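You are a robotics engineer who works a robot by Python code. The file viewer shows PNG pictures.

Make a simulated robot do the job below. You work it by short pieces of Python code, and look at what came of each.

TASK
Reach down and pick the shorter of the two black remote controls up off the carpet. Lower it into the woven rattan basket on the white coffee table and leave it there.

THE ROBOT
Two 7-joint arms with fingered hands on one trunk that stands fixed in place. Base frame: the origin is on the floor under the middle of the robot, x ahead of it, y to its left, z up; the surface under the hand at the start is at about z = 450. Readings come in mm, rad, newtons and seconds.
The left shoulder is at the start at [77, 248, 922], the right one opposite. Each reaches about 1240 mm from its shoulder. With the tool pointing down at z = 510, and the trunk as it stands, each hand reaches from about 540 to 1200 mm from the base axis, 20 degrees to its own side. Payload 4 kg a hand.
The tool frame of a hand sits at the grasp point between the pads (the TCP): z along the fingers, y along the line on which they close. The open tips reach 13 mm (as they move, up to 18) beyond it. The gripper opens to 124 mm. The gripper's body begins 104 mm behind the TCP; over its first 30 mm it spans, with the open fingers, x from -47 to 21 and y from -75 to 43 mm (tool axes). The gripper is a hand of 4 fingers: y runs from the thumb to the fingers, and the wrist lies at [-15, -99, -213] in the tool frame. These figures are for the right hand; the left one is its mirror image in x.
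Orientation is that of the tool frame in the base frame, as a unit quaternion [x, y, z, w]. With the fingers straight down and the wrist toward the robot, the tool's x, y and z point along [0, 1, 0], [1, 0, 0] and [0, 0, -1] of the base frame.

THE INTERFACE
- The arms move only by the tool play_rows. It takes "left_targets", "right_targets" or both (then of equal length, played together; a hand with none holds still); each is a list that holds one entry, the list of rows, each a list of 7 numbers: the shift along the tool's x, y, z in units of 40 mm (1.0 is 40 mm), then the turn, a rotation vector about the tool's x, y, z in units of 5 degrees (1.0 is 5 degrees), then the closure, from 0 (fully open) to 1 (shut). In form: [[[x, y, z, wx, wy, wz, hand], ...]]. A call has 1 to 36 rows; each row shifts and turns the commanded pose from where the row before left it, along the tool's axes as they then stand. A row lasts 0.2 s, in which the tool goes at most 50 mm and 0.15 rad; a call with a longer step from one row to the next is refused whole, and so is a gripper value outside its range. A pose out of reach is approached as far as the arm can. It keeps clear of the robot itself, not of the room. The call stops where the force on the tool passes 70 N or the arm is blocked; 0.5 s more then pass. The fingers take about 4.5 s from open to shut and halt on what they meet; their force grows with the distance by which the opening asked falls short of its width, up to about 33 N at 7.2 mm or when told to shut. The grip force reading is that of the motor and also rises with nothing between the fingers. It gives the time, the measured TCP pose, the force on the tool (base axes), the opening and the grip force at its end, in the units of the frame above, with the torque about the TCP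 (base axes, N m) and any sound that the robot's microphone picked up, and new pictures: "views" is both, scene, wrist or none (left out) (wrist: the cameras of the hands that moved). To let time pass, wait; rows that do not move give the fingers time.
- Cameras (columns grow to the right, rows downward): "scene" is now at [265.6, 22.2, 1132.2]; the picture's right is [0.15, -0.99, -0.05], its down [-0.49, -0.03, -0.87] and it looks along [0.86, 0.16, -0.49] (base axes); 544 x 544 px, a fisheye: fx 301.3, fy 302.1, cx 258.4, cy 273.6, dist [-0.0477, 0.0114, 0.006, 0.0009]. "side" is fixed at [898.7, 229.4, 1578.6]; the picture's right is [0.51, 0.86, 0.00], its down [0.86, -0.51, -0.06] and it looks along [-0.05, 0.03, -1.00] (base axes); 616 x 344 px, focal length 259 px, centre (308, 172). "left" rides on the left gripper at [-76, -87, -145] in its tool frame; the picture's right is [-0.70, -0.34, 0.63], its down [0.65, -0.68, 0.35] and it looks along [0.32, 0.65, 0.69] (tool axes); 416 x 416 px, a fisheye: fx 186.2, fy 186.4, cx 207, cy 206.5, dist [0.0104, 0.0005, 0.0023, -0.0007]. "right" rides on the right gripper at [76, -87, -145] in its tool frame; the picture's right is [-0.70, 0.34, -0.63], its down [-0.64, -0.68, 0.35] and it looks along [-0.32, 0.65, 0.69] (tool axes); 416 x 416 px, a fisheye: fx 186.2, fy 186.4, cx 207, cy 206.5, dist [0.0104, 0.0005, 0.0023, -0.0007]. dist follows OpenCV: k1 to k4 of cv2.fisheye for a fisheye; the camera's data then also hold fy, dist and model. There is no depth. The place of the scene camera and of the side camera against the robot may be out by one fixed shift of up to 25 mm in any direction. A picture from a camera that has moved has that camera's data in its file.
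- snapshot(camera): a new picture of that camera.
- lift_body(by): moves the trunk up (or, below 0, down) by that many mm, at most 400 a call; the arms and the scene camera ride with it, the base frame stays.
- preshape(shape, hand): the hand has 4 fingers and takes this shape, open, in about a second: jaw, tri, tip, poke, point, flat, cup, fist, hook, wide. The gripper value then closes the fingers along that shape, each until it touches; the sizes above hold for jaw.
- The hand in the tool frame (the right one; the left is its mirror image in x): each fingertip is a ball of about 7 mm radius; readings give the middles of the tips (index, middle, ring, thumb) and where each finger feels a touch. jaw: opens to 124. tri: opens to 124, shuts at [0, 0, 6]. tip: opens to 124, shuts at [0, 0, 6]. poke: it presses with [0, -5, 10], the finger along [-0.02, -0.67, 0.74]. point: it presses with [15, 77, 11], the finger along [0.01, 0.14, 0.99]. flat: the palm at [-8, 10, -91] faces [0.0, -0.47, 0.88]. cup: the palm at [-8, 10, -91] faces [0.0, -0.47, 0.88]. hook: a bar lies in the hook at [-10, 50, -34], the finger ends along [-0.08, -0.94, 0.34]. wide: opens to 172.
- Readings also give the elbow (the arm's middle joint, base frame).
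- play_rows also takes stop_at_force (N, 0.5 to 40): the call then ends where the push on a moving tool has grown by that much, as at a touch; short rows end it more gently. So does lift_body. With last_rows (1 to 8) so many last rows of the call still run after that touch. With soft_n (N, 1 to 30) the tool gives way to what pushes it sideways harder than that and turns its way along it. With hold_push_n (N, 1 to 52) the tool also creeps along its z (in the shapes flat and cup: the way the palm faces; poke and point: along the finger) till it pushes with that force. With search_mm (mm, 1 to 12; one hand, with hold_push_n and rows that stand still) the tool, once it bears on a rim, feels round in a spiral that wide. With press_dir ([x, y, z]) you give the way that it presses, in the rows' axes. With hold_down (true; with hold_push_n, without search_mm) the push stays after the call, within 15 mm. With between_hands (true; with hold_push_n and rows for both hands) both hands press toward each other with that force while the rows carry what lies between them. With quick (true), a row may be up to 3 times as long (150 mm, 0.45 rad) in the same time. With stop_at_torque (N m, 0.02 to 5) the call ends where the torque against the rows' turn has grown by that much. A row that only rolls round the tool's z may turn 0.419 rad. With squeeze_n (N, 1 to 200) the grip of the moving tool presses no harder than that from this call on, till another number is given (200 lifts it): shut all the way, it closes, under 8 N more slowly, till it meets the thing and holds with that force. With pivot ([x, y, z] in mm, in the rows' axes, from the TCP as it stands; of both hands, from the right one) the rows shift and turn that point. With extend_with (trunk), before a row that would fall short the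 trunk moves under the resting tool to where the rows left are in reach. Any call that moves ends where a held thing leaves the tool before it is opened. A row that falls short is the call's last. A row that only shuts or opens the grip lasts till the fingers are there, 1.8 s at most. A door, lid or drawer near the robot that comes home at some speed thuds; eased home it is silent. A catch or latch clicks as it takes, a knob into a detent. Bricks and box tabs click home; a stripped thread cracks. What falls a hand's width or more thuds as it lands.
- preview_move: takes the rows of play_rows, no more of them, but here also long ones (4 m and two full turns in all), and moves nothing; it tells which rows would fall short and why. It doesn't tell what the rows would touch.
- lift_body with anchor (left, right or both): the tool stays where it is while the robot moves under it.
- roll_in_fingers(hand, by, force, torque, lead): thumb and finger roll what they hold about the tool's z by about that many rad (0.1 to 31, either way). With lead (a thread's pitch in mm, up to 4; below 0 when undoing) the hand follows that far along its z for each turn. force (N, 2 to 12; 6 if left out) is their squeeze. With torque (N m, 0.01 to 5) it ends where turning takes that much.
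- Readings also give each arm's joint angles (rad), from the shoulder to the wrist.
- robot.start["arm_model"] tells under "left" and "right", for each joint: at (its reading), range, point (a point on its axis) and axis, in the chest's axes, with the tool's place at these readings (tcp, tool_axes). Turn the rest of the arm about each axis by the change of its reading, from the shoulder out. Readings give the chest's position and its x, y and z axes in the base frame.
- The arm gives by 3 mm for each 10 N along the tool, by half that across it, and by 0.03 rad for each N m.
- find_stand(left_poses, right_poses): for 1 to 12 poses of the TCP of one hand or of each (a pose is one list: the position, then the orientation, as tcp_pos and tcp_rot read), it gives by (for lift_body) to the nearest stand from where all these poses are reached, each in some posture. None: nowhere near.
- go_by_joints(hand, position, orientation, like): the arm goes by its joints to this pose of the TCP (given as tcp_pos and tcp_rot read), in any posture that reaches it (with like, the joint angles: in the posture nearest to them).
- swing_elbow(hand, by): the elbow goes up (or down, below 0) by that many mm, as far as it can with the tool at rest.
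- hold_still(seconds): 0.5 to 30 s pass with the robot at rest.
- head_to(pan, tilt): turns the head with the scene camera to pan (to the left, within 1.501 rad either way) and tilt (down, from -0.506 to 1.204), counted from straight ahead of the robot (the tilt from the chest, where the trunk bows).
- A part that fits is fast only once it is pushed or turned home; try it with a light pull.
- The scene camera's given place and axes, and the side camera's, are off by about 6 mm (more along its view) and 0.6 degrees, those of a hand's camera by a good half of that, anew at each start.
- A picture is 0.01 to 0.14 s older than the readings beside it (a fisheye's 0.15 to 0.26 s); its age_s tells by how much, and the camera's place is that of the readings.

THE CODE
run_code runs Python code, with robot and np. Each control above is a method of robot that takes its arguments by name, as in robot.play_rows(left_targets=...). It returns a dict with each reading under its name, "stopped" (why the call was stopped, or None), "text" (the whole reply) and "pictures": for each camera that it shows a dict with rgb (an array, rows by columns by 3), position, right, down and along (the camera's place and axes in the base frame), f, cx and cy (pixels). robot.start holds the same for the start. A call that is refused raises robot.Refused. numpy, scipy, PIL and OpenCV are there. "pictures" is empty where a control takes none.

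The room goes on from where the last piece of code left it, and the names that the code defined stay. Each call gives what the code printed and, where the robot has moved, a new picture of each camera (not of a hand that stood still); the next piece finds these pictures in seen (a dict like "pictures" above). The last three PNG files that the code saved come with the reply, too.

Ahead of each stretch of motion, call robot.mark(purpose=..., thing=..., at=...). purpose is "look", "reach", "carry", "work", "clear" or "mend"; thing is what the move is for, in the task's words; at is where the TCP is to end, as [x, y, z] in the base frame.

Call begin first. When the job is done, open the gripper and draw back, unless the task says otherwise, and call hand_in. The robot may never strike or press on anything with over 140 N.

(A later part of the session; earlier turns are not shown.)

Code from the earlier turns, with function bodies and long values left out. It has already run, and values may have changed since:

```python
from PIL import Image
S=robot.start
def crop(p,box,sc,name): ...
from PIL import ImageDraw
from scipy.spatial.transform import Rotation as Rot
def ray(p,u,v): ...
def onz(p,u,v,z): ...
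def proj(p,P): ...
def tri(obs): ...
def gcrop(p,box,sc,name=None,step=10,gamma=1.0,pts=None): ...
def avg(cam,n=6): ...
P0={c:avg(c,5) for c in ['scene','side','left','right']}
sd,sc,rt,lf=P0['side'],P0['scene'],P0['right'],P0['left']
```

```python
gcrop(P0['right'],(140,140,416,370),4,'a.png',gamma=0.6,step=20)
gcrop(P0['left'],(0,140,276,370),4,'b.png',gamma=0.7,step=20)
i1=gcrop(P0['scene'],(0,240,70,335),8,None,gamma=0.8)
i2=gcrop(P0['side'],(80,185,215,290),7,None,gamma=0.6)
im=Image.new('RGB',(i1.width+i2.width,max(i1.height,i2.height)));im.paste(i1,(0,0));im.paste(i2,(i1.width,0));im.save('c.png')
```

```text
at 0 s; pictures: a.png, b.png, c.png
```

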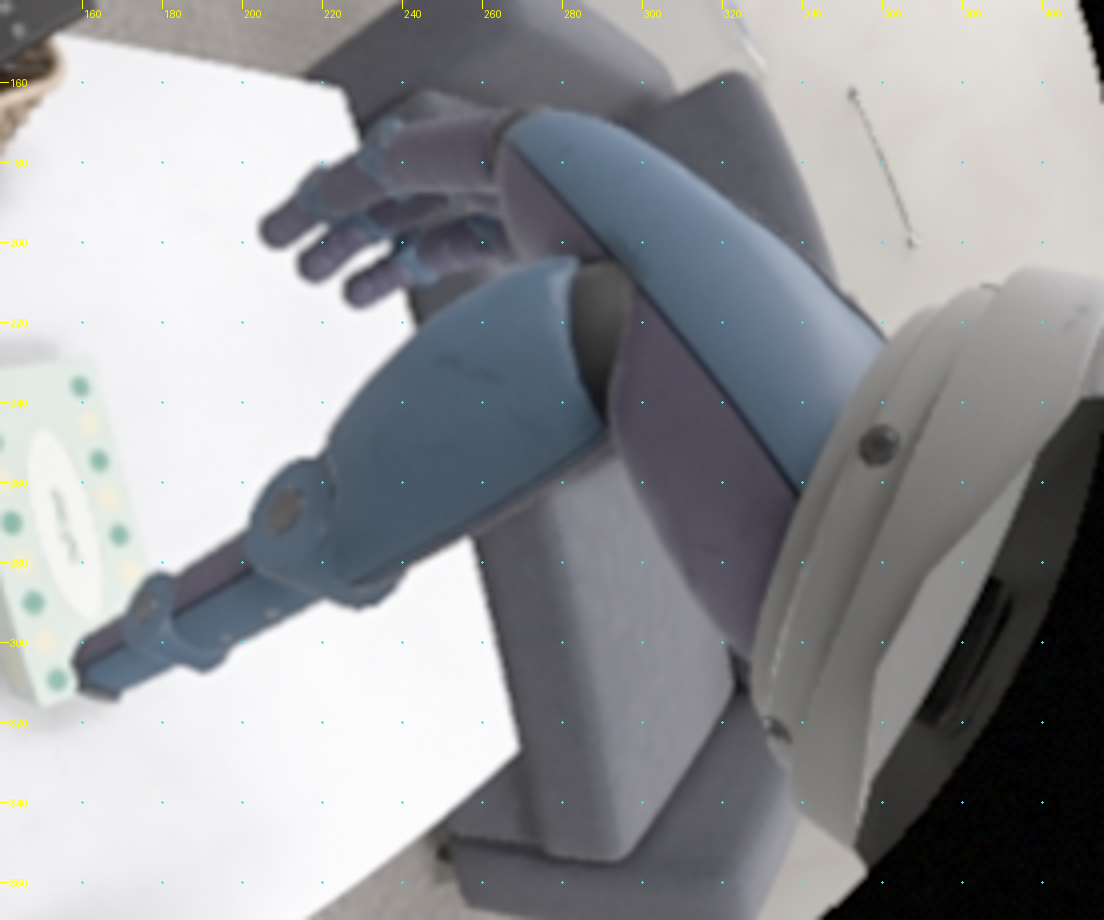

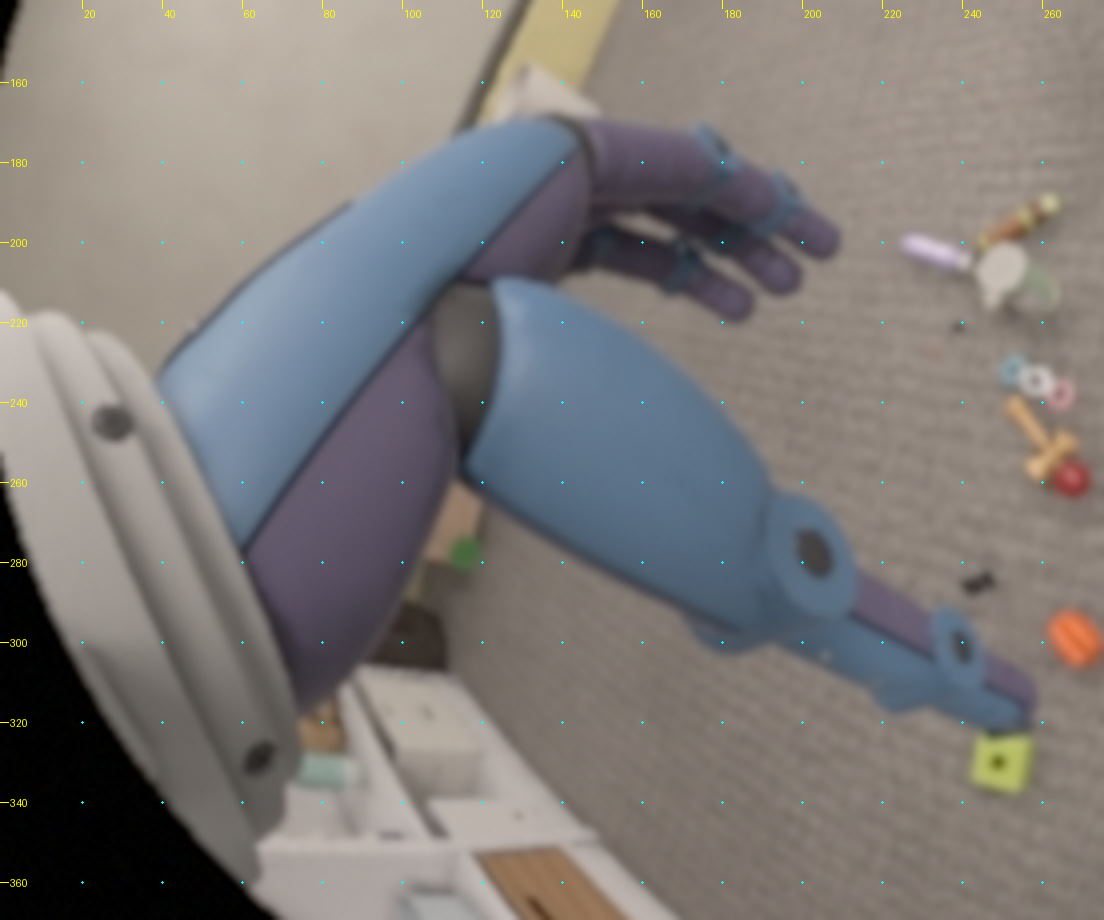

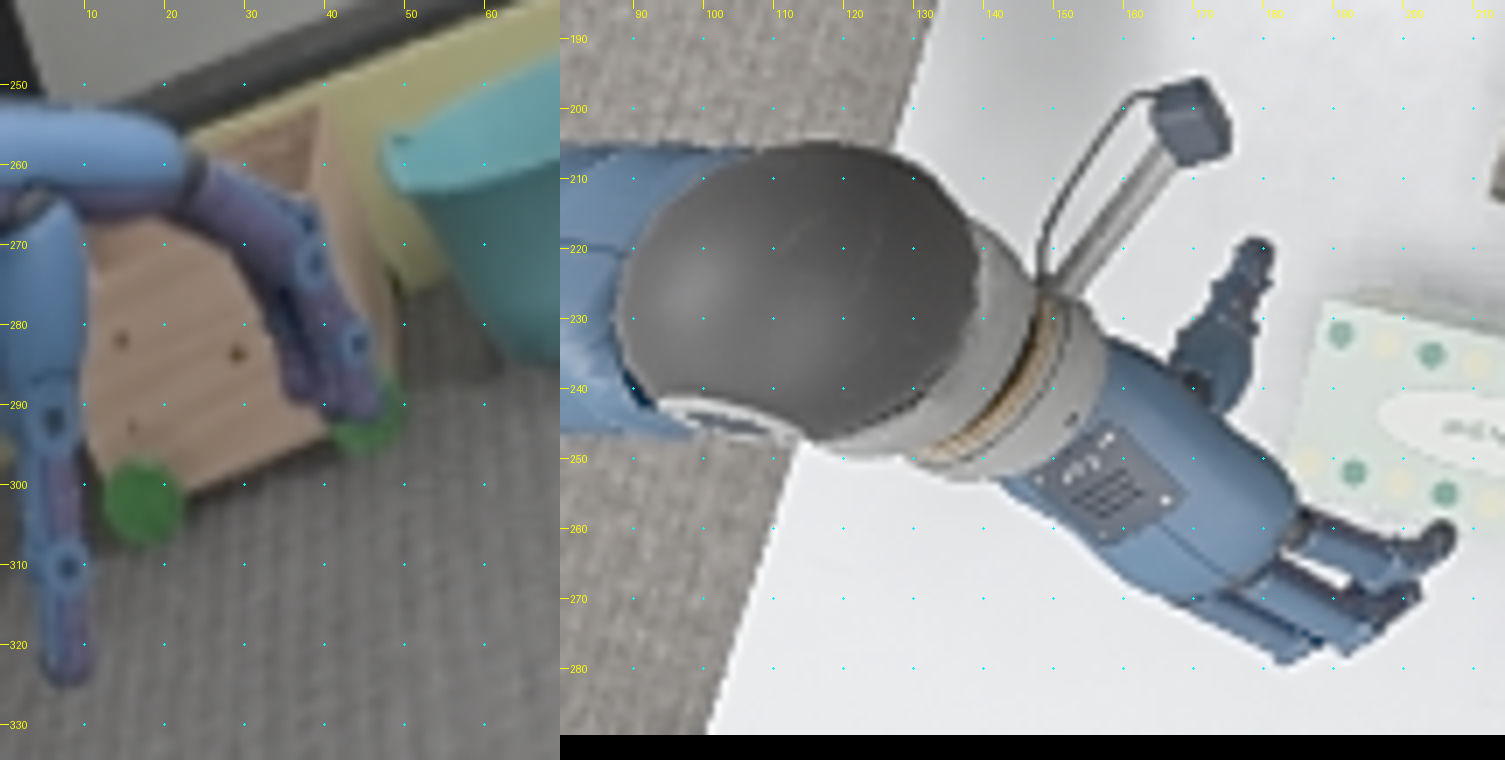

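```python
from scipy.optimize import least_squares
def T(r,h): return np.array(r[h+'_tcp_pos'],float),Rot.from_quat(r[h+'_tcp_rot']).as_matrix()
def tips(r,h):
    p,R=T(r,h); return np.array(r[h+'_fingertips'])@R.T+p
tl,tr_=tips(S,'left'),tips(S,'right')
known=[('left',tl[0],204.7,199.2),('left',tl[1],194.8,208.2),('left',tl[2],183.3,215),('left',tl[3],250.8,314),
       ('right',tr_[0],208.7,196.8),('right',tr_[1],218.2,205.5),('right',tr_[2],229.8,212),('right',tr_[3],165.7,306.5),
       ('scene',tl[0],44,289),('scene',tl[3],7.7,322.3),('scene',tr_[3],379.3,280.7),
       ('side',tr_[0],203.3,261.3),('side',tr_[3],178.8,221)]
lm={'red':dict(side=(364.8,109.3),scene=(112.4,448),left=(287.1,282.1)),
'ball':dict(side=(383.2,129.3),scene=(120.3,418),left=(267.5,259.2)),
'orange':dict(side=(381.2,94.9),scene=(87.5,443.6),left=(268.3,299.2)),
'spin':dict(side=(392.7,154.3),scene=(138.3,395.8),left=(258.4,234.8)),
'red2':dict(side=(298,282.3),scene=(302.7,276.2),right=(153,135),left=(302.4,50.6)),
'b1':dict(side=(290.4,263.2),scene=(301.7,297),right=(133.8,153.7),left=(316,61.5)),
'b2':dict(side=(296.3,262.3),scene=(295.3,295.7),right=(130.4,147.6),left=(311.8,63.5)),
'labL':dict(side=(295.7,242.8),scene=(285.5,318),right=(106.2,162),left=(321.5,79.6)),
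'labLow':dict(side=(294.5,231.3),right=(93.3,171.3)),
'topL':dict(side=(302.6,288.5),scene=(301.3,271.4),right=(156.5,129.5),left=(297.8,49.5)),
'topR':dict(side=(290.5,290.3),scene=(313,273.3),right=(163.7,141),left=(305,45.5)),
'block':dict(side=(293.8,228.6),right=(88.3,167.3)),
'tcorner':dict(side=(338.3,194),scene=(210.3,341),left=(298,134.3)),
'tcorner2':dict(scene=(363.5,263.5),left=(294.3,42),right=(225.5,162)),
'tcorner3':dict(side=(147.7,141.3),scene=(417.7,534)),
}
cams=['scene','side','left','right']
def corr(p,x):
    # x: shift and turn in the camera's own axes
    B=np.array([p['right'],p['down'],p['along']]).T
    B2=B@Rot.from_rotvec(x[3:6]).as_matrix()
    q=dict(p); q['position']=np.array(p['position'])+B@x[:3]; q['right'],q['down'],q['along']=B2.T; return q
names=list(lm)
X0=np.array([tri([(P0[c],*uv) for c,uv in lm[n].items()])[0] for n in names])
def unpack(x):
    C={c:corr(P0[c],x[6*i:6*i+6]) for i,c in enumerate(cams)}
    sh=x[24:27]
    for c in ['scene','side']: C[c]['position']=C[c]['position']+sh
    return C,x[27:].reshape(-1,3)
def res(x):
    C,X=unpack(x); r=[]
    for i,c in enumerate(cams):
        s=1 if i<2 else .6
        r+=list(x[6*i:6*i+3]/(np.array([4,4,7])*s))+list(x[6*i+3:6*i+6]/(np.radians(.45)*s))
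    r+=list(x[24:27]/10)
    for c,P,u,v in known: r+=list((proj(C[c],P)-[u,v])/0.8)
    for n,P in zip(names,X):
        for c,uv in lm[n].items(): r+=list((proj(C[c],P)-uv)/0.5)
    zt=[X[names.index(n)][2] for n in ['tcorner','tcorner2','tcorner3']]
    r+=[(zt[0]-zt[1])/1,(zt[0]-zt[2])/1,(zt[0]-450)/6,(X[names.index('spin')][2]-10)/8]
    return np.array(r)
sol=least_squares(res,np.r_[np.zeros(27),X0.ravel()],x_scale='jac')
C0,X=unpack(sol.x); CAL=sol.x[:27].copy()
print(sol.cost,len(sol.fun))
for i,c in enumerate(cams): print(c,sol.x[6*i:6*i+3],np.degrees(sol.x[6*i+3:6*i+6]))
print('shift',sol.x[24:27])
for n,P in zip(names,X): print(n,P,{c:np.round(proj(C0[c],P)-uv,1) for c,uv in lm[n].items()})
for c,P,u,v in known: print(c,proj(C0[c],P)-[u,v])
pL,RL=T(S,'left')
for n,a,b in [('thumb MCP',(203,277.5),(6.3,291.7)),('thumb IP',(240,301),(7.8,310.3)),('idx PIP',(179.5,175.5),(38.7,272)),('idx DIP',(196.5,187.5),(44.2,282.3)),('idx MCP',(143,178),(23.5,262)),('thumb base',(116,232),(4,266))]:
    P,e=tri([(C0['left'],*a),(C0['scene'],*b)]); print(n,RL.T@(P-pL),e)
```

```text
23.097853889868414 153
scene [ 0.9 -0.6 -3.4] [-0.3  0.6  0.5]
side [ 0.7  0.9 -0.7] [-0.1  0.2  0.1]
left [-2.8 -0.7  3.4] [-0.   0.1 -0.4]
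right [ 3.3  2.8 -7.1] [-0.  -0.2  0.1]
shift [ 4.2 -5.4  7.6]
red [674.1 774.9  18.4] {'side': array([ 0.2, -0.1]), 'scene': array([-0.1,  0.1]), 'left': array([ 0.1, -0.2])}
ball [838.6 802.6  26.8] {'side': array([0.1, 0.1]), 'scene': array([ 0. , -0.1]), 'left': array([0.1, 0.1])}
orange [649.3 907.9  20.8] {'side': array([ 0.1, -0. ]), 'scene': array([-0.1,  0.1]), 'left': array([ 0.1, -0.2])}
spin [999.7 777.3  11.7] {'side': array([0.2, 0.1]), 'scene': array([-0.,  0.]), 'left': array([0.2, 0. ])}
red2 [1188.1   14.7  604.7] {'side': array([-0.1,  0. ]), 'scene': array([0.1, 0.1]), 'right': array([-0.1,  0.1]), 'left': array([-0.3, -0.1])}
b1 [1124.3   17.   559.8] {'side': array([0. , 0.2]), 'scene': array([-0.1, -0. ]), 'right': array([-0.1,  0.1]), 'left': array([ 0.1, -0.1])}
b2 [1132.9   38.4  559.1] {'side': array([0. , 0.1]), 'scene': array([ 0.1, -0.1]), 'right': array([-0.2,  0. ]), 'left': array([-0.1,  0. ])}
labL [1075.3   67.3  505.8] {'side': array([ 0. , -0.1]), 'scene': array([ 0.6, -0.2]), 'right': array([-0.2, -0.2]), 'left': array([0. , 0.4])}
labLow [1038.4   80.8  475.5] {'side': array([-0.1,  0.6]), 'right': array([-0.5,  0. ])}
topL [1212.7   19.8  609.6] {'side': array([-0.2, -0.5]), 'scene': array([0.2, 0.2]), 'right': array([0.4, 0.1]), 'left': array([-0.8,  0. ])}
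topR [1196.4  -21.4  611.1] {'side': array([ 0. , -0.2]), 'scene': array([-0.1,  0.5]), 'right': array([ 0.4, -0.3]), 'left': array([ 0.1, -0. ])}
block [1021.7   89.7  506.2] {'side': array([ 0., -0.]), 'right': array([ 0., -0.])}
tcorner [1000.4  326.   444.9] {'side': array([0.1, 0.3]), 'scene': array([-0.4,  0.1]), 'left': array([ 0.2, -0.2])}
tcorner2 [1606.3 -295.7  444.9] {'scene': array([ 0. , -0.4]), 'left': array([0.2, 0.2]), 'right': array([-0.1,  0.1])}
tcorner3 [ 366.5 -281.2  444.9] {'side': array([-0.4,  0.2]), 'scene': array([-0.2, -0. ])}
left [ 0.4 -0.2]
left [ 0.5 -0.3]
left [ 0.2 -0.1]
left [-0.9  0.5]
right [ 0.5 -0.3]
right [-0.1  0.3]
right [-0.   0.7]
right [ 0.2 -0.1]
scene [0.5 0.8]
scene [-0.5 -0.7]
scene [ 0.1 -0.6]
side [ 1.4 -0.4]
side [-0.7 -0. ]
thumb MCP [-13.1 -42.3 -60.4] [0.5, 0.5]
thumb IP [ -9.3 -58.2 -22.7] [0.4, 0.4]
idx PIP [-17.3  66.1 -47.3] [0.1, 0.1]
idx DIP [-13.2  73.6 -14.3] [0.2, 0.2]
idx MCP [-10.7  37.2 -89.8] [0.1, 0.1]
thumb base [   1.8  -12.6 -106.5] [0.1, 0.1]
at 0 s; pictures: none, as the robot has not moved
```

```python
from scipy.ndimage import map_coordinates, gaussian_filter
from scipy.optimize import minimize
def rrect(cx,cy,z,a,L,W,r,n=14):
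    pts=[]
    for sx,sy,a0 in [(1,1,0),(-1,1,90),(-1,-1,180),(1,-1,270)]:
        for t in np.radians(np.linspace(a0,a0+90,5)):
            pts.append([sx*(L/2-r)+r*np.cos(t),sy*(W/2-r)+r*np.sin(t)])
    for t in np.linspace(-1,1,n+2)[1:-1]:
        pts+= [[t*(L/2-r),W/2],[t*(L/2-r),-W/2],[L/2,t*(W/2-r)],[-L/2,t*(W/2-r)]]
    pts=np.array(pts);c,s=np.cos(a),np.sin(a)
    return np.c_[cx+c*pts[:,0]-s*pts[:,1],cy+s*pts[:,0]+c*pts[:,1],np.full(len(pts),z)],pts
ridge={}
for c in cams:
    a=np.asarray(P0[c]['rgb'],float); g=a[...,0]+1.5*(a[...,0]-a[...,2]); ridge[c]=gaussian_filter(g,0.7)-gaussian_filter(g,2.0)
def score(x):
    Q,uv=rrect(x[0],x[1],x[2],np.radians(x[3]),x[4],x[5],x[6]); s=0
    ok=~((uv[:,0]>80)&(uv[:,1]<5))
    for c in cams:
        U=np.array([proj(C0[c],P) for P in Q[ok]]); s+=map_coordinates(ridge[c],[U[:,1],U[:,0]],order=1).mean()
    return -s
o=minimize(score,[1081,77,569,-21.5,235,168,25],method='Powell'); BK=o.x; print(BK,o.fun)
Q,_=rrect(BK[0],BK[1],BK[2],np.radians(BK[3]),*BK[4:])
ba=np.radians(BK[3]); bu=np.array([np.cos(ba),np.sin(ba),0]); bv=np.array([-np.sin(ba),np.cos(ba),0]); bc=np.array([BK[0],BK[1],0])
def toB(P): P=np.array(P)-bc; return np.array([P@bu,P@bv,P[2]])
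def frB(u,v,z): return bc+u*bu+v*bv+np.array([0,0,z])
for n in ['labLow','labL','b2','topL','topR','block']: print(n,toB(X[names.index(n)]))
for z in (449,453):
  print('floor edges z',z)
  for c,u,v in [('right',73,155.5),('right',90,150),('right',110,143),('scene',278,306.5),('scene',287,307.5),('scene',268,318),('left',309,78.5),('left',314,76.3)]:
    print(c,toB(onz(C0[c],u,v,z)))
print('outer foot')
for c,u,v in [('right',100,197),('right',120,188),('right',135,181.5),('right',69,184),('scene',260,347.5),('scene',280,354),('scene',305,338),('left',330,108.3),('left',345,100.7),('left',310,102)]:
    print(c,toB(onz(C0[c],u,v,446)))
print('block',[toB(onz(C0['side'],u,v,506)) for u,v in [(293.8,228.6),(283.2,232.8),(278.8,221.5),(289.5,218)]])
F,_=rrect(BK[0],BK[1],451,ba,205,142,20)
i1=gcrop(C0['side'],(255,195,345,300),8,None,gamma=0.7,pts=np.r_[Q,F],step=1000)
i2=gcrop(C0['scene'],(235,262,335,362),8,None,gamma=0.7,pts=np.r_[Q,F],step=1000)
def side_by(ims,name):
    im=Image.new('RGB',(sum(i.width for i in ims),max(i.height for i in ims)));x=0
    for i in ims: im.paste(i,(x,0));x+=i.width
    im.save(name)
side_by([i1,i2],'a.png')
side_by([gcrop(C0['right'],(50,105,175,215),7,None,gamma=0.8,pts=np.r_[Q,F],step=1000),gcrop(C0['left'],(275,35,365,125),8,None,gamma=0.8,pts=np.r_[Q,F],step=1000)],'b.png')
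```

```text
[1082.1   74.8  571.4  -20.6  237.1  166.8   25. ] -149.23550058694798
labLow [-43.1  -9.8 475.5]
labL [ -3.8  -9.5 505.8]
b2 [ 60.3 -16.3 559.1]
topL [141.6  -5.6 609.6]
topR [140.8 -49.9 611.1]
block [-61.8  -7.3 506.2]
floor edges z 449
right [-71.7  80.7 449. ]
right [ -9.3  80.5 449. ]
right [ 71.7  85.1 449. ]
scene [114.6  78.5 449. ]
scene [122.7  43.6 449. ]
scene [ 33.7  81.2 449. ]
left [131.1   0.7 449. ]
left [129.5 -28.3 449. ]
floor edges z 453
right [-73.   78.3 453. ]
right [-11.   78.1 453. ]
right [ 69.4  82.6 453. ]
scene [109.6  76.1 453. ]
scene [117.7  41.3 453. ]
scene [ 29.2  78.7 453. ]
left [125.1   2.6 453. ]
left [123.5 -26.2 453. ]
outer foot
right [-49.8 -83.6 446. ]
right [ 25.  -84.2 446. ]
right [ 86.3 -84.4 446. ]
right [-119.9   -5.3  446. ]
scene [-116.5   34.3  446. ]
scene [-116.6  -39.3  446. ]
scene [-11.4 -84.5 446. ]
left [-115.1   32.4  446. ]
left [-111.8  -45.   446. ]
left [-27.8  83.2 446. ]
block [array([-61.7,  -7.3, 506. ]), array([-52.6, -53.2, 506. ]), array([-101.2,  -63.2,  506. ]), array([-107.5,  -17.2,  506. ])]
at 0 s; pictures: a.png, b.png
```

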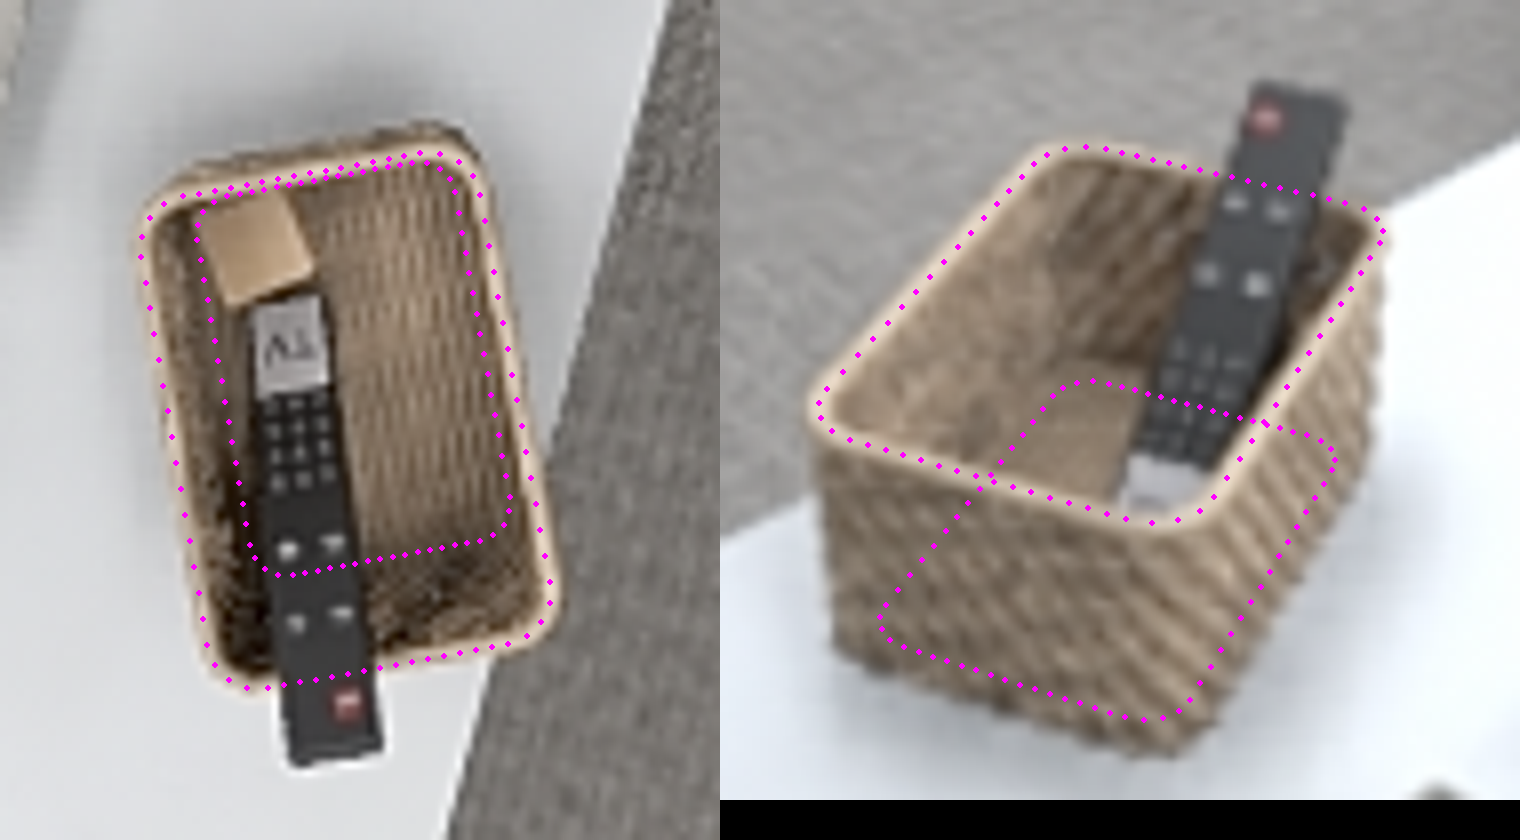

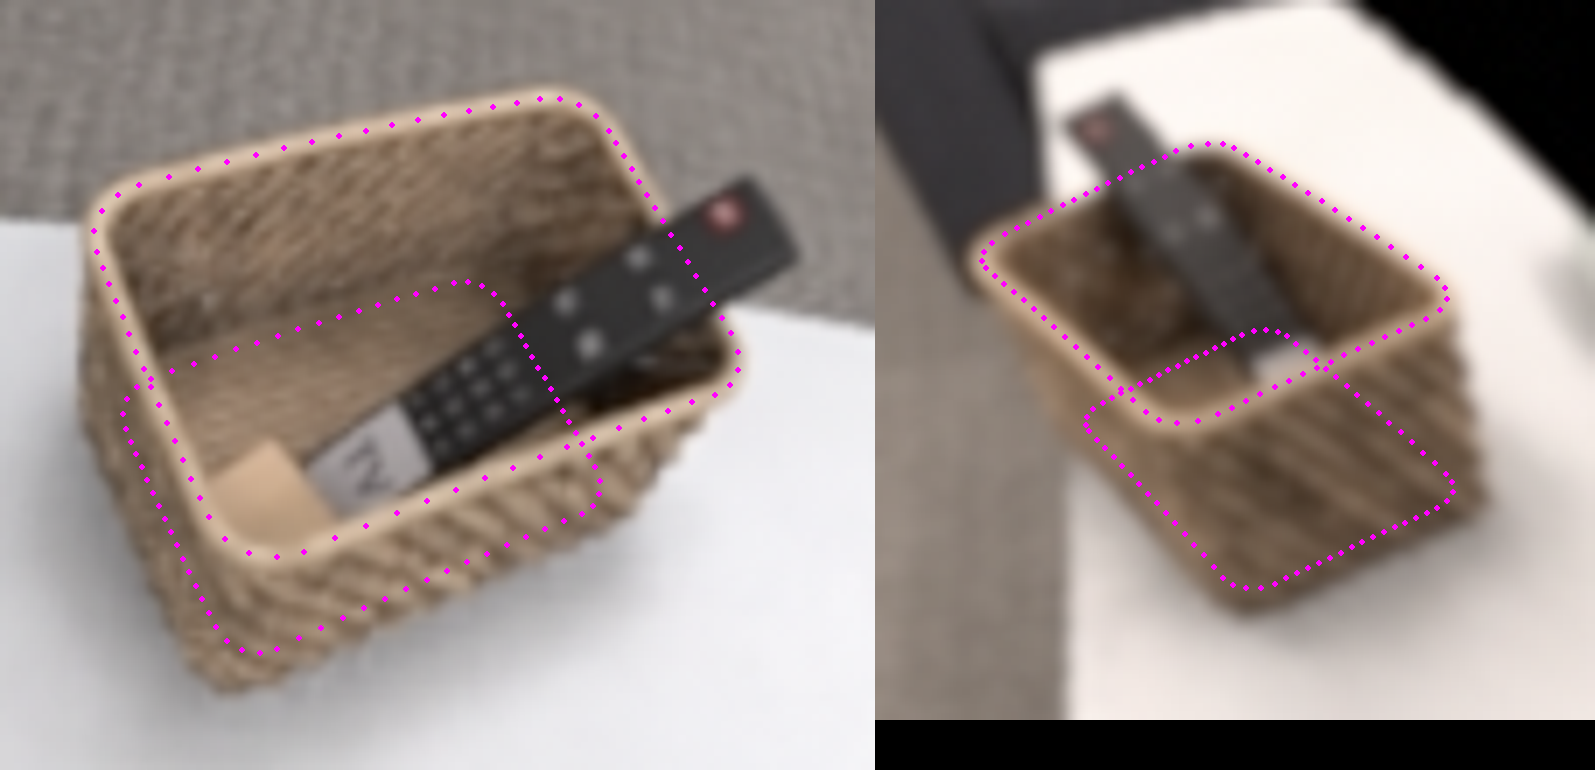

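```python
cs=[];an=[]
for c,pts in dict(side=[(362.7,107.3),(369.6,107.6),(368.4,137.3),(361.4,137)],scene=[(112.5,452),(107.3,446),(138.2,425.3),(143,431)],left=[(289.8,285.5),(282,285),(283.2,250.3),(291.5,250.3)]).items():
    Q=np.array([onz(C0[c],u,v,16) for u,v in pts]); ax=(Q[2]+Q[3]-Q[0]-Q[1])/2
    cs.append(Q.mean(0));an.append(np.degrees(np.arctan2(ax[1],ax[0]))); print(c,cs[-1],an[-1],np.linalg.norm(ax))
RC=np.mean(cs,0); RA=np.mean(an)
def ori(yaw,roll=0,pitch=0):
    # yaw: heading of the remote's long axis; roll>0: hand leans to the thumb side; pitch>0: far end down
    B=np.array([[-1,0,0],[0,1,0],[0,0,-1.]]).T
    return Rot.from_euler('z',yaw,degrees=True).as_matrix()@Rot.from_euler('y',pitch,degrees=True).as_matrix()@Rot.from_euler('x',roll,degrees=True).as_matrix()@B
def pose(p,R): return [float(x) for x in p]+[float(x) for x in Rot.from_matrix(R).as_quat()]
ra=np.array([np.cos(np.radians(RA)),np.sin(np.radians(RA)),0])
G=RC-35*ra; G[2]=20; RG=ori(RA,0,-5)
PL=frB(-43,23,500); RP=ori(BK[3],13,7)
print(G,PL,RG,RP)
for nm,ps in dict(g=[pose(G,RG)],p=[pose(PL,RP)],pu=[pose(PL+[0,0,170],RP)],all=[pose(G,RG),pose(PL,RP),pose(PL+[0,0,170],RP)],rev=[pose(G,RG),pose(PL,ori(BK[3]+180,-5,-8))]).items():
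    print(nm,robot.find_stand(left_poses=ps)['text'])
```

```text
side [744.8 736.3  16. ] -33.93038050828935 185.1951906411759
scene [742.8 736.   16. ] -33.43878291663078 182.79578995113442
left [739.9 738.4  16. ] -34.086879663212706 185.02219047142432
[713.4 756.4  20. ] [1049.9  111.4  500. ] [[-0.8  0.6  0.1]
 [ 0.6  0.8 -0. ]
 [-0.1  0.  -1. ]] [[-0.9  0.4 -0. ]
 [ 0.3  0.9  0.3]
 [ 0.1  0.2 -1. ]]
g by: -100.0
p by: -100.0
pu by: -100.0
all by: -100.0
rev by: None
at 0 s; pictures: scene, side
```

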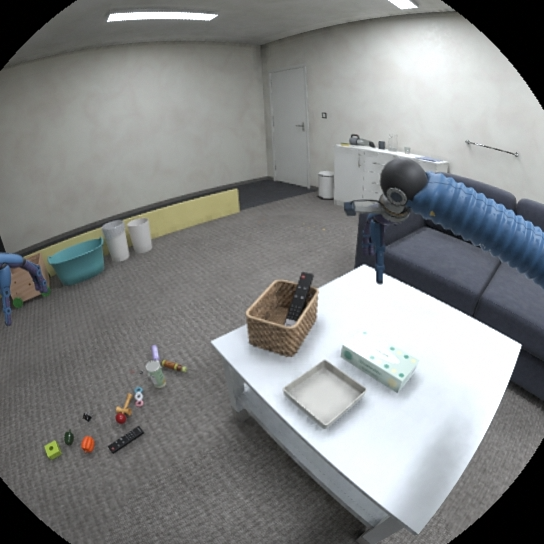

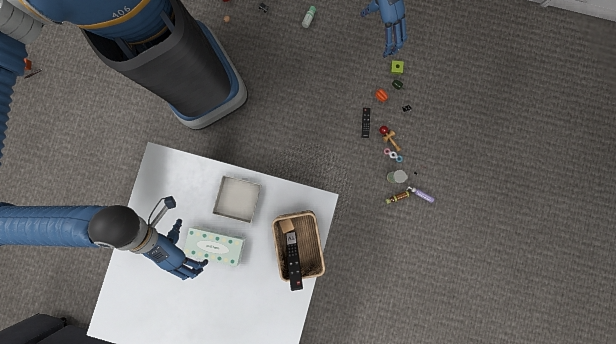

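```python
robot.mark(purpose="reach",thing="the shorter black remote control",at=[float(x) for x in G])
r=robot.lift_body(by=-100); print(r['text'])
```

```text
t: 1.8
left_tcp_pos: [610.4, 627.2, 750.9]
left_tcp_rot: [0.708, 0.707, 0.0, 0.0]
left_contact_force: [0.2, -0.4, -0.5]
left_ft_torque: [-0.02, -0.04, 0.04]
left_grip_width: 123.8
left_finger_force: 0.1
left_shape: jaw
left_fingertips: [[-8.2, 68.9, 4.4], [9.0, 69.5, 4.7], [25.8, 70.0, -0.1], [0.5, -68.7, 1.3]]
left_joint angles: [0.641, 1.248, 0.538, 2.051, 1.312, -1.672, 0.3]
left_elbow: [159.1, 742.6, 656.8]
right_tcp_pos: [863.0, -147.1, 733.9]
right_tcp_rot: [0.707, 0.708, 0.0, 0.001]
right_contact_force: [0.0, -0.2, -0.4]
right_ft_torque: [0.0, -0.02, 0.01]
right_grip_width: 123.9
right_finger_force: 0.0
right_shape: jaw
right_fingertips: [[8.3, 68.8, 4.1], [-9.1, 68.5, 5.0], [-26.5, 69.4, 0.2], [-0.5, -69.6, 0.9]]
right_joint angles: [2.059, 0.7, -1.208, 1.824, -2.1, 1.585, -2.119]
right_elbow: [530.6, -557.9, 793.3]
trunk travel left (down, up): [-2.0, 476.0]
chest position: [81.2, 1.7, 816.9]
chest axes: [[0.8587, -0.0012, -0.5125], [0.0, 1.0, -0.0022], [0.5125, 0.0019, 0.8587]]
head pan, tilt: [0.161, 0.175]
at 2 s; pictures: scene, right, left, side
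```

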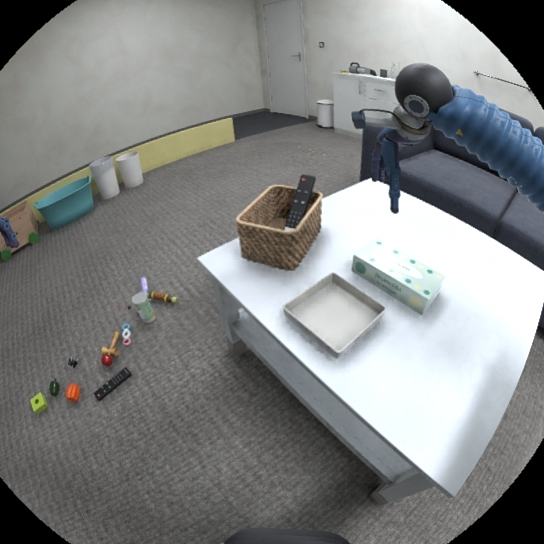

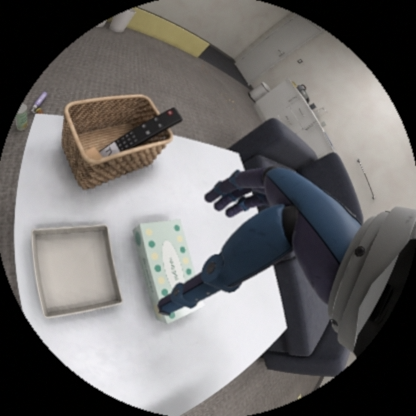

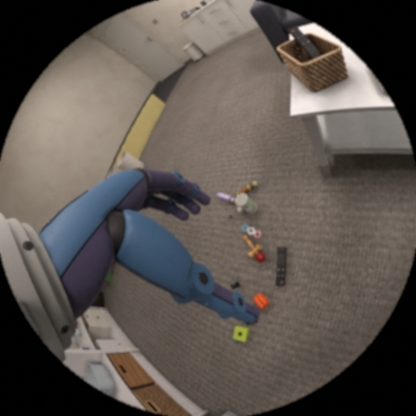

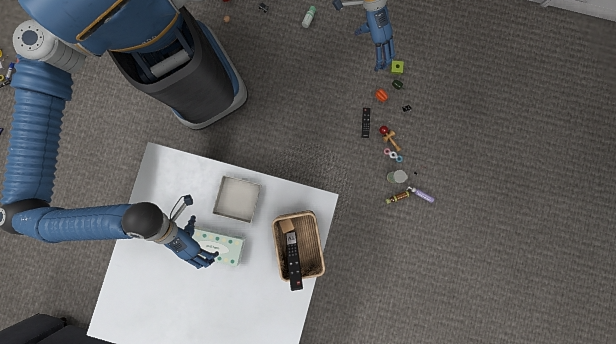

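```python
P1={c:avg(c,5) for c in ['scene','side','left','right']}; r1=r
from scipy.spatial.transform import Slerp
def rows_from(p,R,poses,grips):
    rows=[]
    for (q,Q),g in zip(poses,grips):
        rows.append([float(x) for x in np.r_[R.T@(q-p)/40,np.degrees(Rot.from_matrix(R.T@Q).as_rotvec())/5,g]]); p,R=q,Q
    return rows
def ease(n,a=0.25):
    t=np.linspace(0,1,2001); v=np.minimum(1,np.minimum(t,1-t)/a); s=np.cumsum(v); s/=s[-1]
    return np.interp(np.arange(1,n+1)/n,t,s)
def bez(ctrl,ss):
    from math import comb
    ctrl=np.array(ctrl,float);n=len(ctrl)-1;t=np.linspace(0,1,1001)
    Pp=sum(comb(n,i)*((1-t)**(n-i)*t**i)[:,None]*ctrl[i] for i in range(n+1))
    L=np.r_[0,np.cumsum(np.linalg.norm(np.diff(Pp,axis=0),axis=1))]
    return np.array([[np.interp(s*L[-1],L,Pp[:,k]) for k in range(3)] for s in ss]),L[-1]
def path(ctrl,R0,R1,n,rot_end=1.0,rot_start=0.0):
    ss=ease(n); Ps,L=bez(ctrl,ss); sl=Slerp([0,1],Rot.from_matrix([R0,R1]))
    return [(q,sl(np.clip((s-rot_start)/(rot_end-rot_start),0,1)).as_matrix()) for q,s in zip(Ps,ss)]
p,R=T(r,'left')
H=G+[0,0,85]
ps=path([p,H+[0,0,250],H],R,RG,8)+[(G,RG)]+path([G,G+[0,0,650],PL+[-60,200,200],PL+[0,0,150]],RG,RP,18)+[(PL+[0,0,70],RP),(PL,RP)]
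pv=robot.preview_move(left_targets=[rows_from(p,R,ps,[0]*len(ps))]); print(pv['text'], pv.keys())
```

```text
every row is in reach
left fingertips at the last pose, as now bent (base frame): [[1084.0, 171.0, 509.0], [1068.0, 177.0, 511.0], [1053.0, 183.0, 519.0], [1026.0, 48.0, 483.0]] dict_keys(['stopped', 'text', 'every row is in reach', 'left fingertips at the last pose, as now bent (base frame)', 'pictures'])
at 2 s; pictures: scene, side
```

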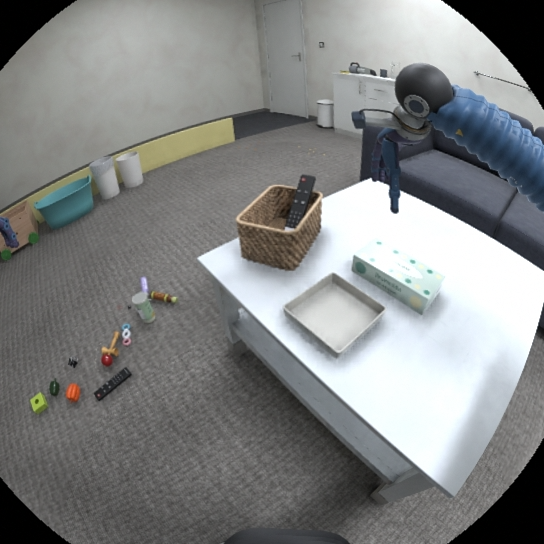

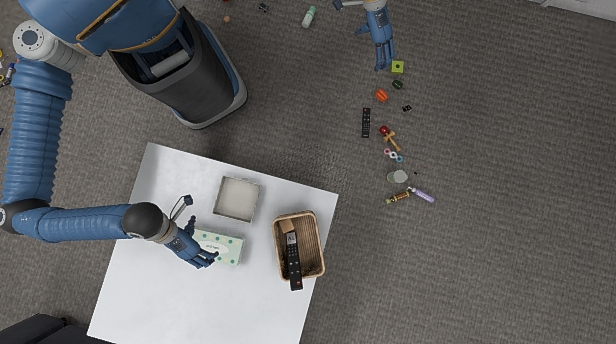

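```python
n=22
ps=path([p,H+[0,0,250],H],R,RG,n,rot_end=0.9)
rows=rows_from(p,R,ps,np.minimum(0.38,np.linspace(0.03,0.5,n)))
print(np.abs(np.linalg.norm(np.array(rows)[:,:3],axis=1)).max()*40)
robot.mark(purpose="reach",thing="the shorter black remote control",at=[float(x) for x in G])
r=robot.play_rows(left_targets=[rows]); print(r['text']); cmd=ps[-1]
```

```text
40.647800562949584
t: 7.2
left_tcp_pos: [715.4, 756.4, 106.6]
left_tcp_rot: [0.289, 0.956, -0.014, 0.041]
left_contact_force: [-0.8, -0.2, -0.4]
left_ft_torque: [0.02, -0.01, 0.0]
left_grip_width: 76.3
left_finger_force: 0.1
left_shape: jaw
left_fingertips: [[-8.4, 44.6, 5.0], [8.9, 44.7, 4.7], [24.8, 46.3, -0.4], [0.1, -46.2, 5.2]]
left_joint angles: [0.595, 0.616, 0.143, 1.333, 0.173, -1.0, 0.899]
left_elbow: [174.0, 553.1, 379.8]
right_tcp_pos: [865.2, -146.5, 728.8]
right_tcp_rot: [0.707, 0.707, -0.002, 0.001]
right_contact_force: [-0.2, -1.0, 0.4]
right_ft_torque: [-0.03, -0.01, -0.02]
right_grip_width: 123.9
right_finger_force: 0.0
right_shape: jaw
right_fingertips: [[8.3, 68.8, 4.1], [-9.1, 68.5, 5.0], [-26.5, 69.4, 0.2], [-0.5, -69.6, 0.9]]
right_joint angles: [2.059, 0.698, -1.21, 1.822, -2.1, 1.585, -2.119]
right_elbow: [532.4, -555.3, 791.2]
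left joints allow a turn about the tool's z of: [3.316, -2.793]
trunk travel left (down, up): [-2.0, 476.0]
chest position: [82.7, 0.4, 816.1]
chest axes: [[0.8576, -0.0008, -0.5144], [0.0, 1.0, -0.0015], [0.5144, 0.0013, 0.8576]]
head pan, tilt: [0.161, 0.175]
at 7 s; pictures: scene, right, left, side
```

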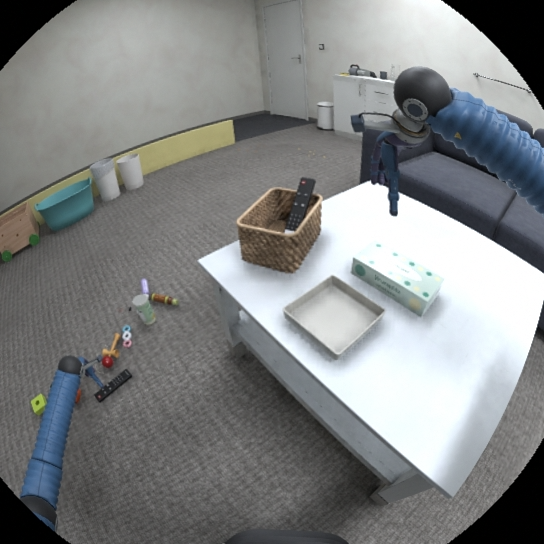

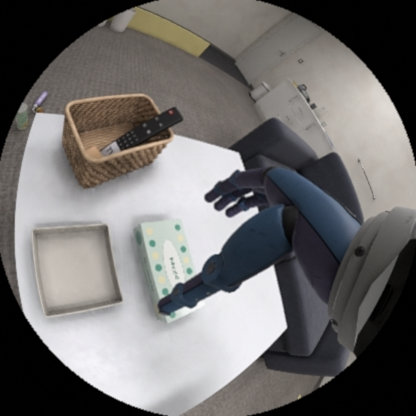

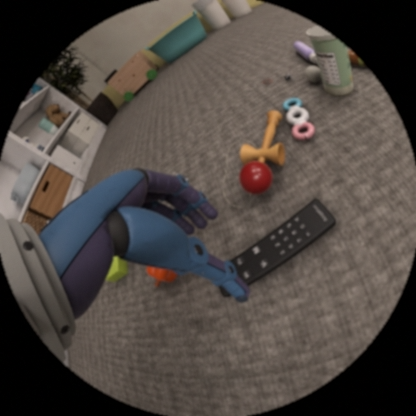

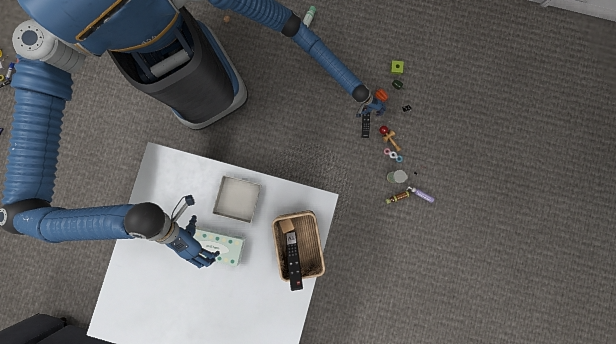

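```python
def cal(p,c):
    i=cams.index(c); q=corr(p,CAL[6*i:6*i+6])
    if i<2: q['position']=q['position']+CAL[24:27]
    return q
P2={c:avg(c,5) for c in ['scene','side','left']}; r2=r
C2={c:cal(P2[c],c) for c in P2}
rn=np.array([-ra[1],ra[0],0])
box=[RC*[1,1,0]+a*92*ra+b*21.3*rn+[0,0,z] for a in(-1,-.5,0,.5,1) for b in(-1,1) for z in (0,16)]
gcrop(C2['left'],(180,150,350,320),7,'a.png',gamma=0.55,pts=box+list(tips(r,'left'))+[X[1]])
side_by([gcrop(C2['scene'],(55,335,145,415),8,None,gamma=0.7,pts=box+list(tips(r,'left'))),gcrop(C2['side'],(335,70,415,150),8,None,gamma=0.7,pts=box+list(tips(r,'left')))],'b.png')
```

```text
at 7 s; pictures: a.png, b.png
```

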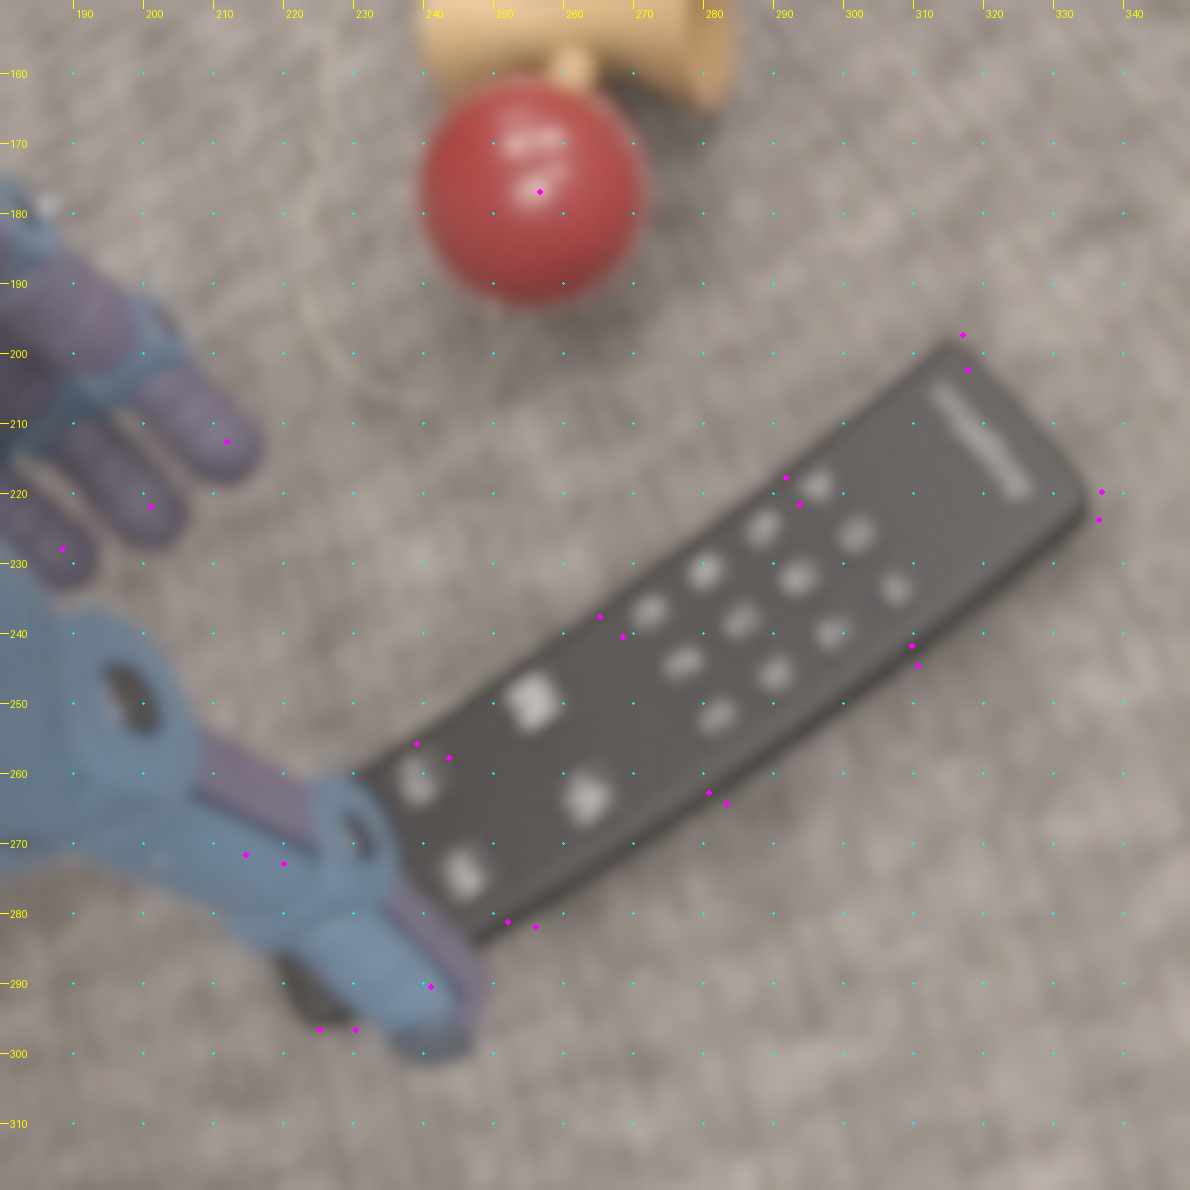

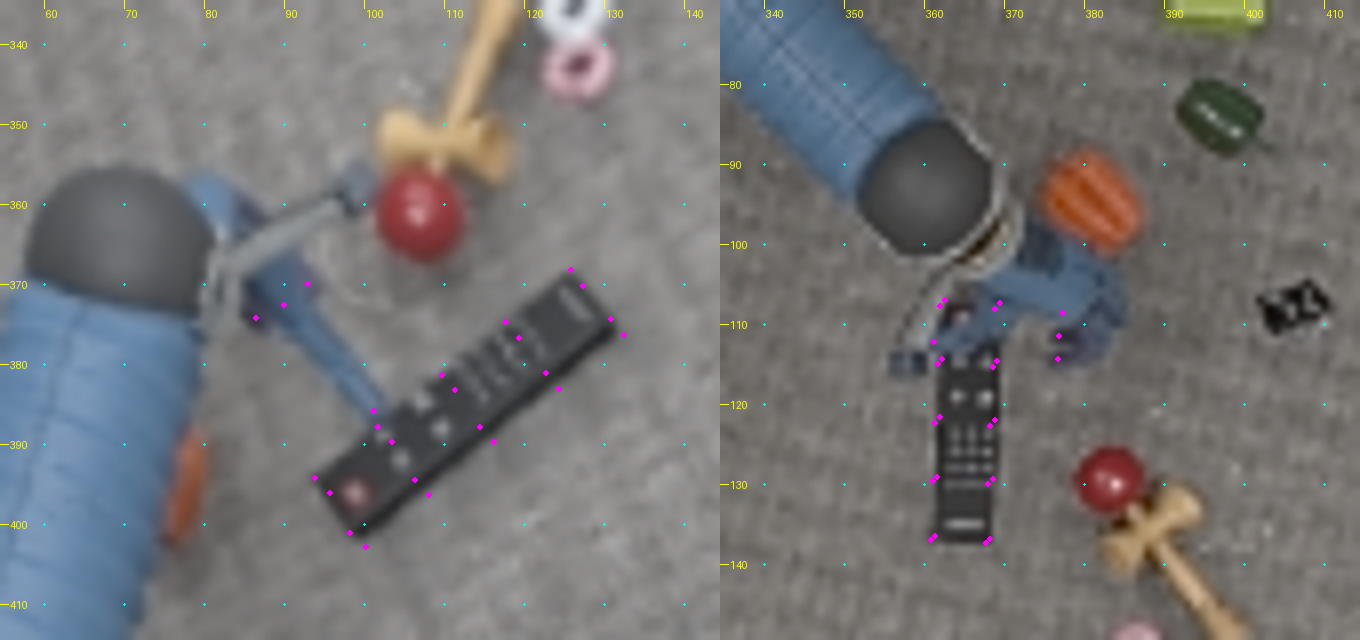

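```python
def toR(P): d=np.array(P)-RC*[1,1,0]; return np.array([d@ra,d@rn,d[2]])
L2=C2['left']
for z in (14,17,20):
    print(z,'far top edge',[toR(onz(L2,u,v,z)) for u,v in [(240,254),(270,232.5),(300,209.3)]],'near top',[toR(onz(L2,u,v,z)) for u,v in [(260,274.5),(290,255),(320,232.2)]],'end',toR(onz(L2,326.5,208,z)))
print('near bottom',[toR(onz(L2,u,v,0)) for u,v in [(260,277.7),(290,258.5),(320,236.3)]])
print('string',[toR(onz(L2,u,v,1)) for u,v in [(223,175),(222.5,191),(229,203),(238,207.3)]])
print('buttons',toR(tri([(L2,255.5,249.7),(C0['side'],367.8,119),(C0['scene'],120.7,438.4),(C0['left'],284.4,270.7)])[0]),toR(tri([(L2,263.4,263.6),(C0['side'],364.2,119),(C0['scene'],122.8,441.7),(C0['left'],288.5,270.7)])[0]))
print(toR(T(r,'left')[0]),[toR(t) for t in tips(r,'left')])
gcrop(L2,(200,140,330,260),8,'a.png',gamma=0.8,step=1000)
```

```text
14 far top edge [array([-44.1,  23.9,  14. ]), array([ 9.3, 24.3, 14. ]), array([62.7, 24.5, 14. ])] near top [array([-32.4, -18.6,  14. ]), array([ 15.3, -19.3,  14. ]), array([ 64.4, -19.1,  14. ])] end [92.3  1.1 14. ]
17 far top edge [array([-43.3,  22.6,  17. ]), array([ 9.6, 23. , 17. ]), array([62.3, 23.2, 17. ])] near top [array([-31.7, -19.4,  17. ]), array([ 15.5, -20. ,  17. ]), array([ 64. , -19.9,  17. ])] end [91.5  0.1 17. ]
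20 far top edge [array([-42.4,  21.3,  20. ]), array([ 9.8, 21.7, 20. ]), array([61.9, 21.9, 20. ])] near top [array([-30.9, -20.1,  20. ]), array([ 15.6, -20.8,  20. ]), array([ 63.5, -20.7,  20. ])] end [90.7 -0.9 20. ]
near bottom [array([-38.1, -19. ,   0. ]), array([ 12. , -19.8,   0. ]), array([ 63.1, -20.1,   0. ])]
string [array([ -2.8, 187. ,   1. ]), array([-20.9, 154.2,   1. ]), array([-22.2, 121.8,   1. ]), array([-12.6, 102.3,   1. ])]
buttons [-18.3  12.7  19.3] [-18.6  -9.3  18. ]
[-33.3   1.1 106.6] [array([-24.7,  45.7, 102.2]), array([-41.9,  45.8, 101. ]), array([-58.2,  47.3, 104.7]), array([-32.9, -45.1, 101.6])]
at 7 s; pictures: a.png
```

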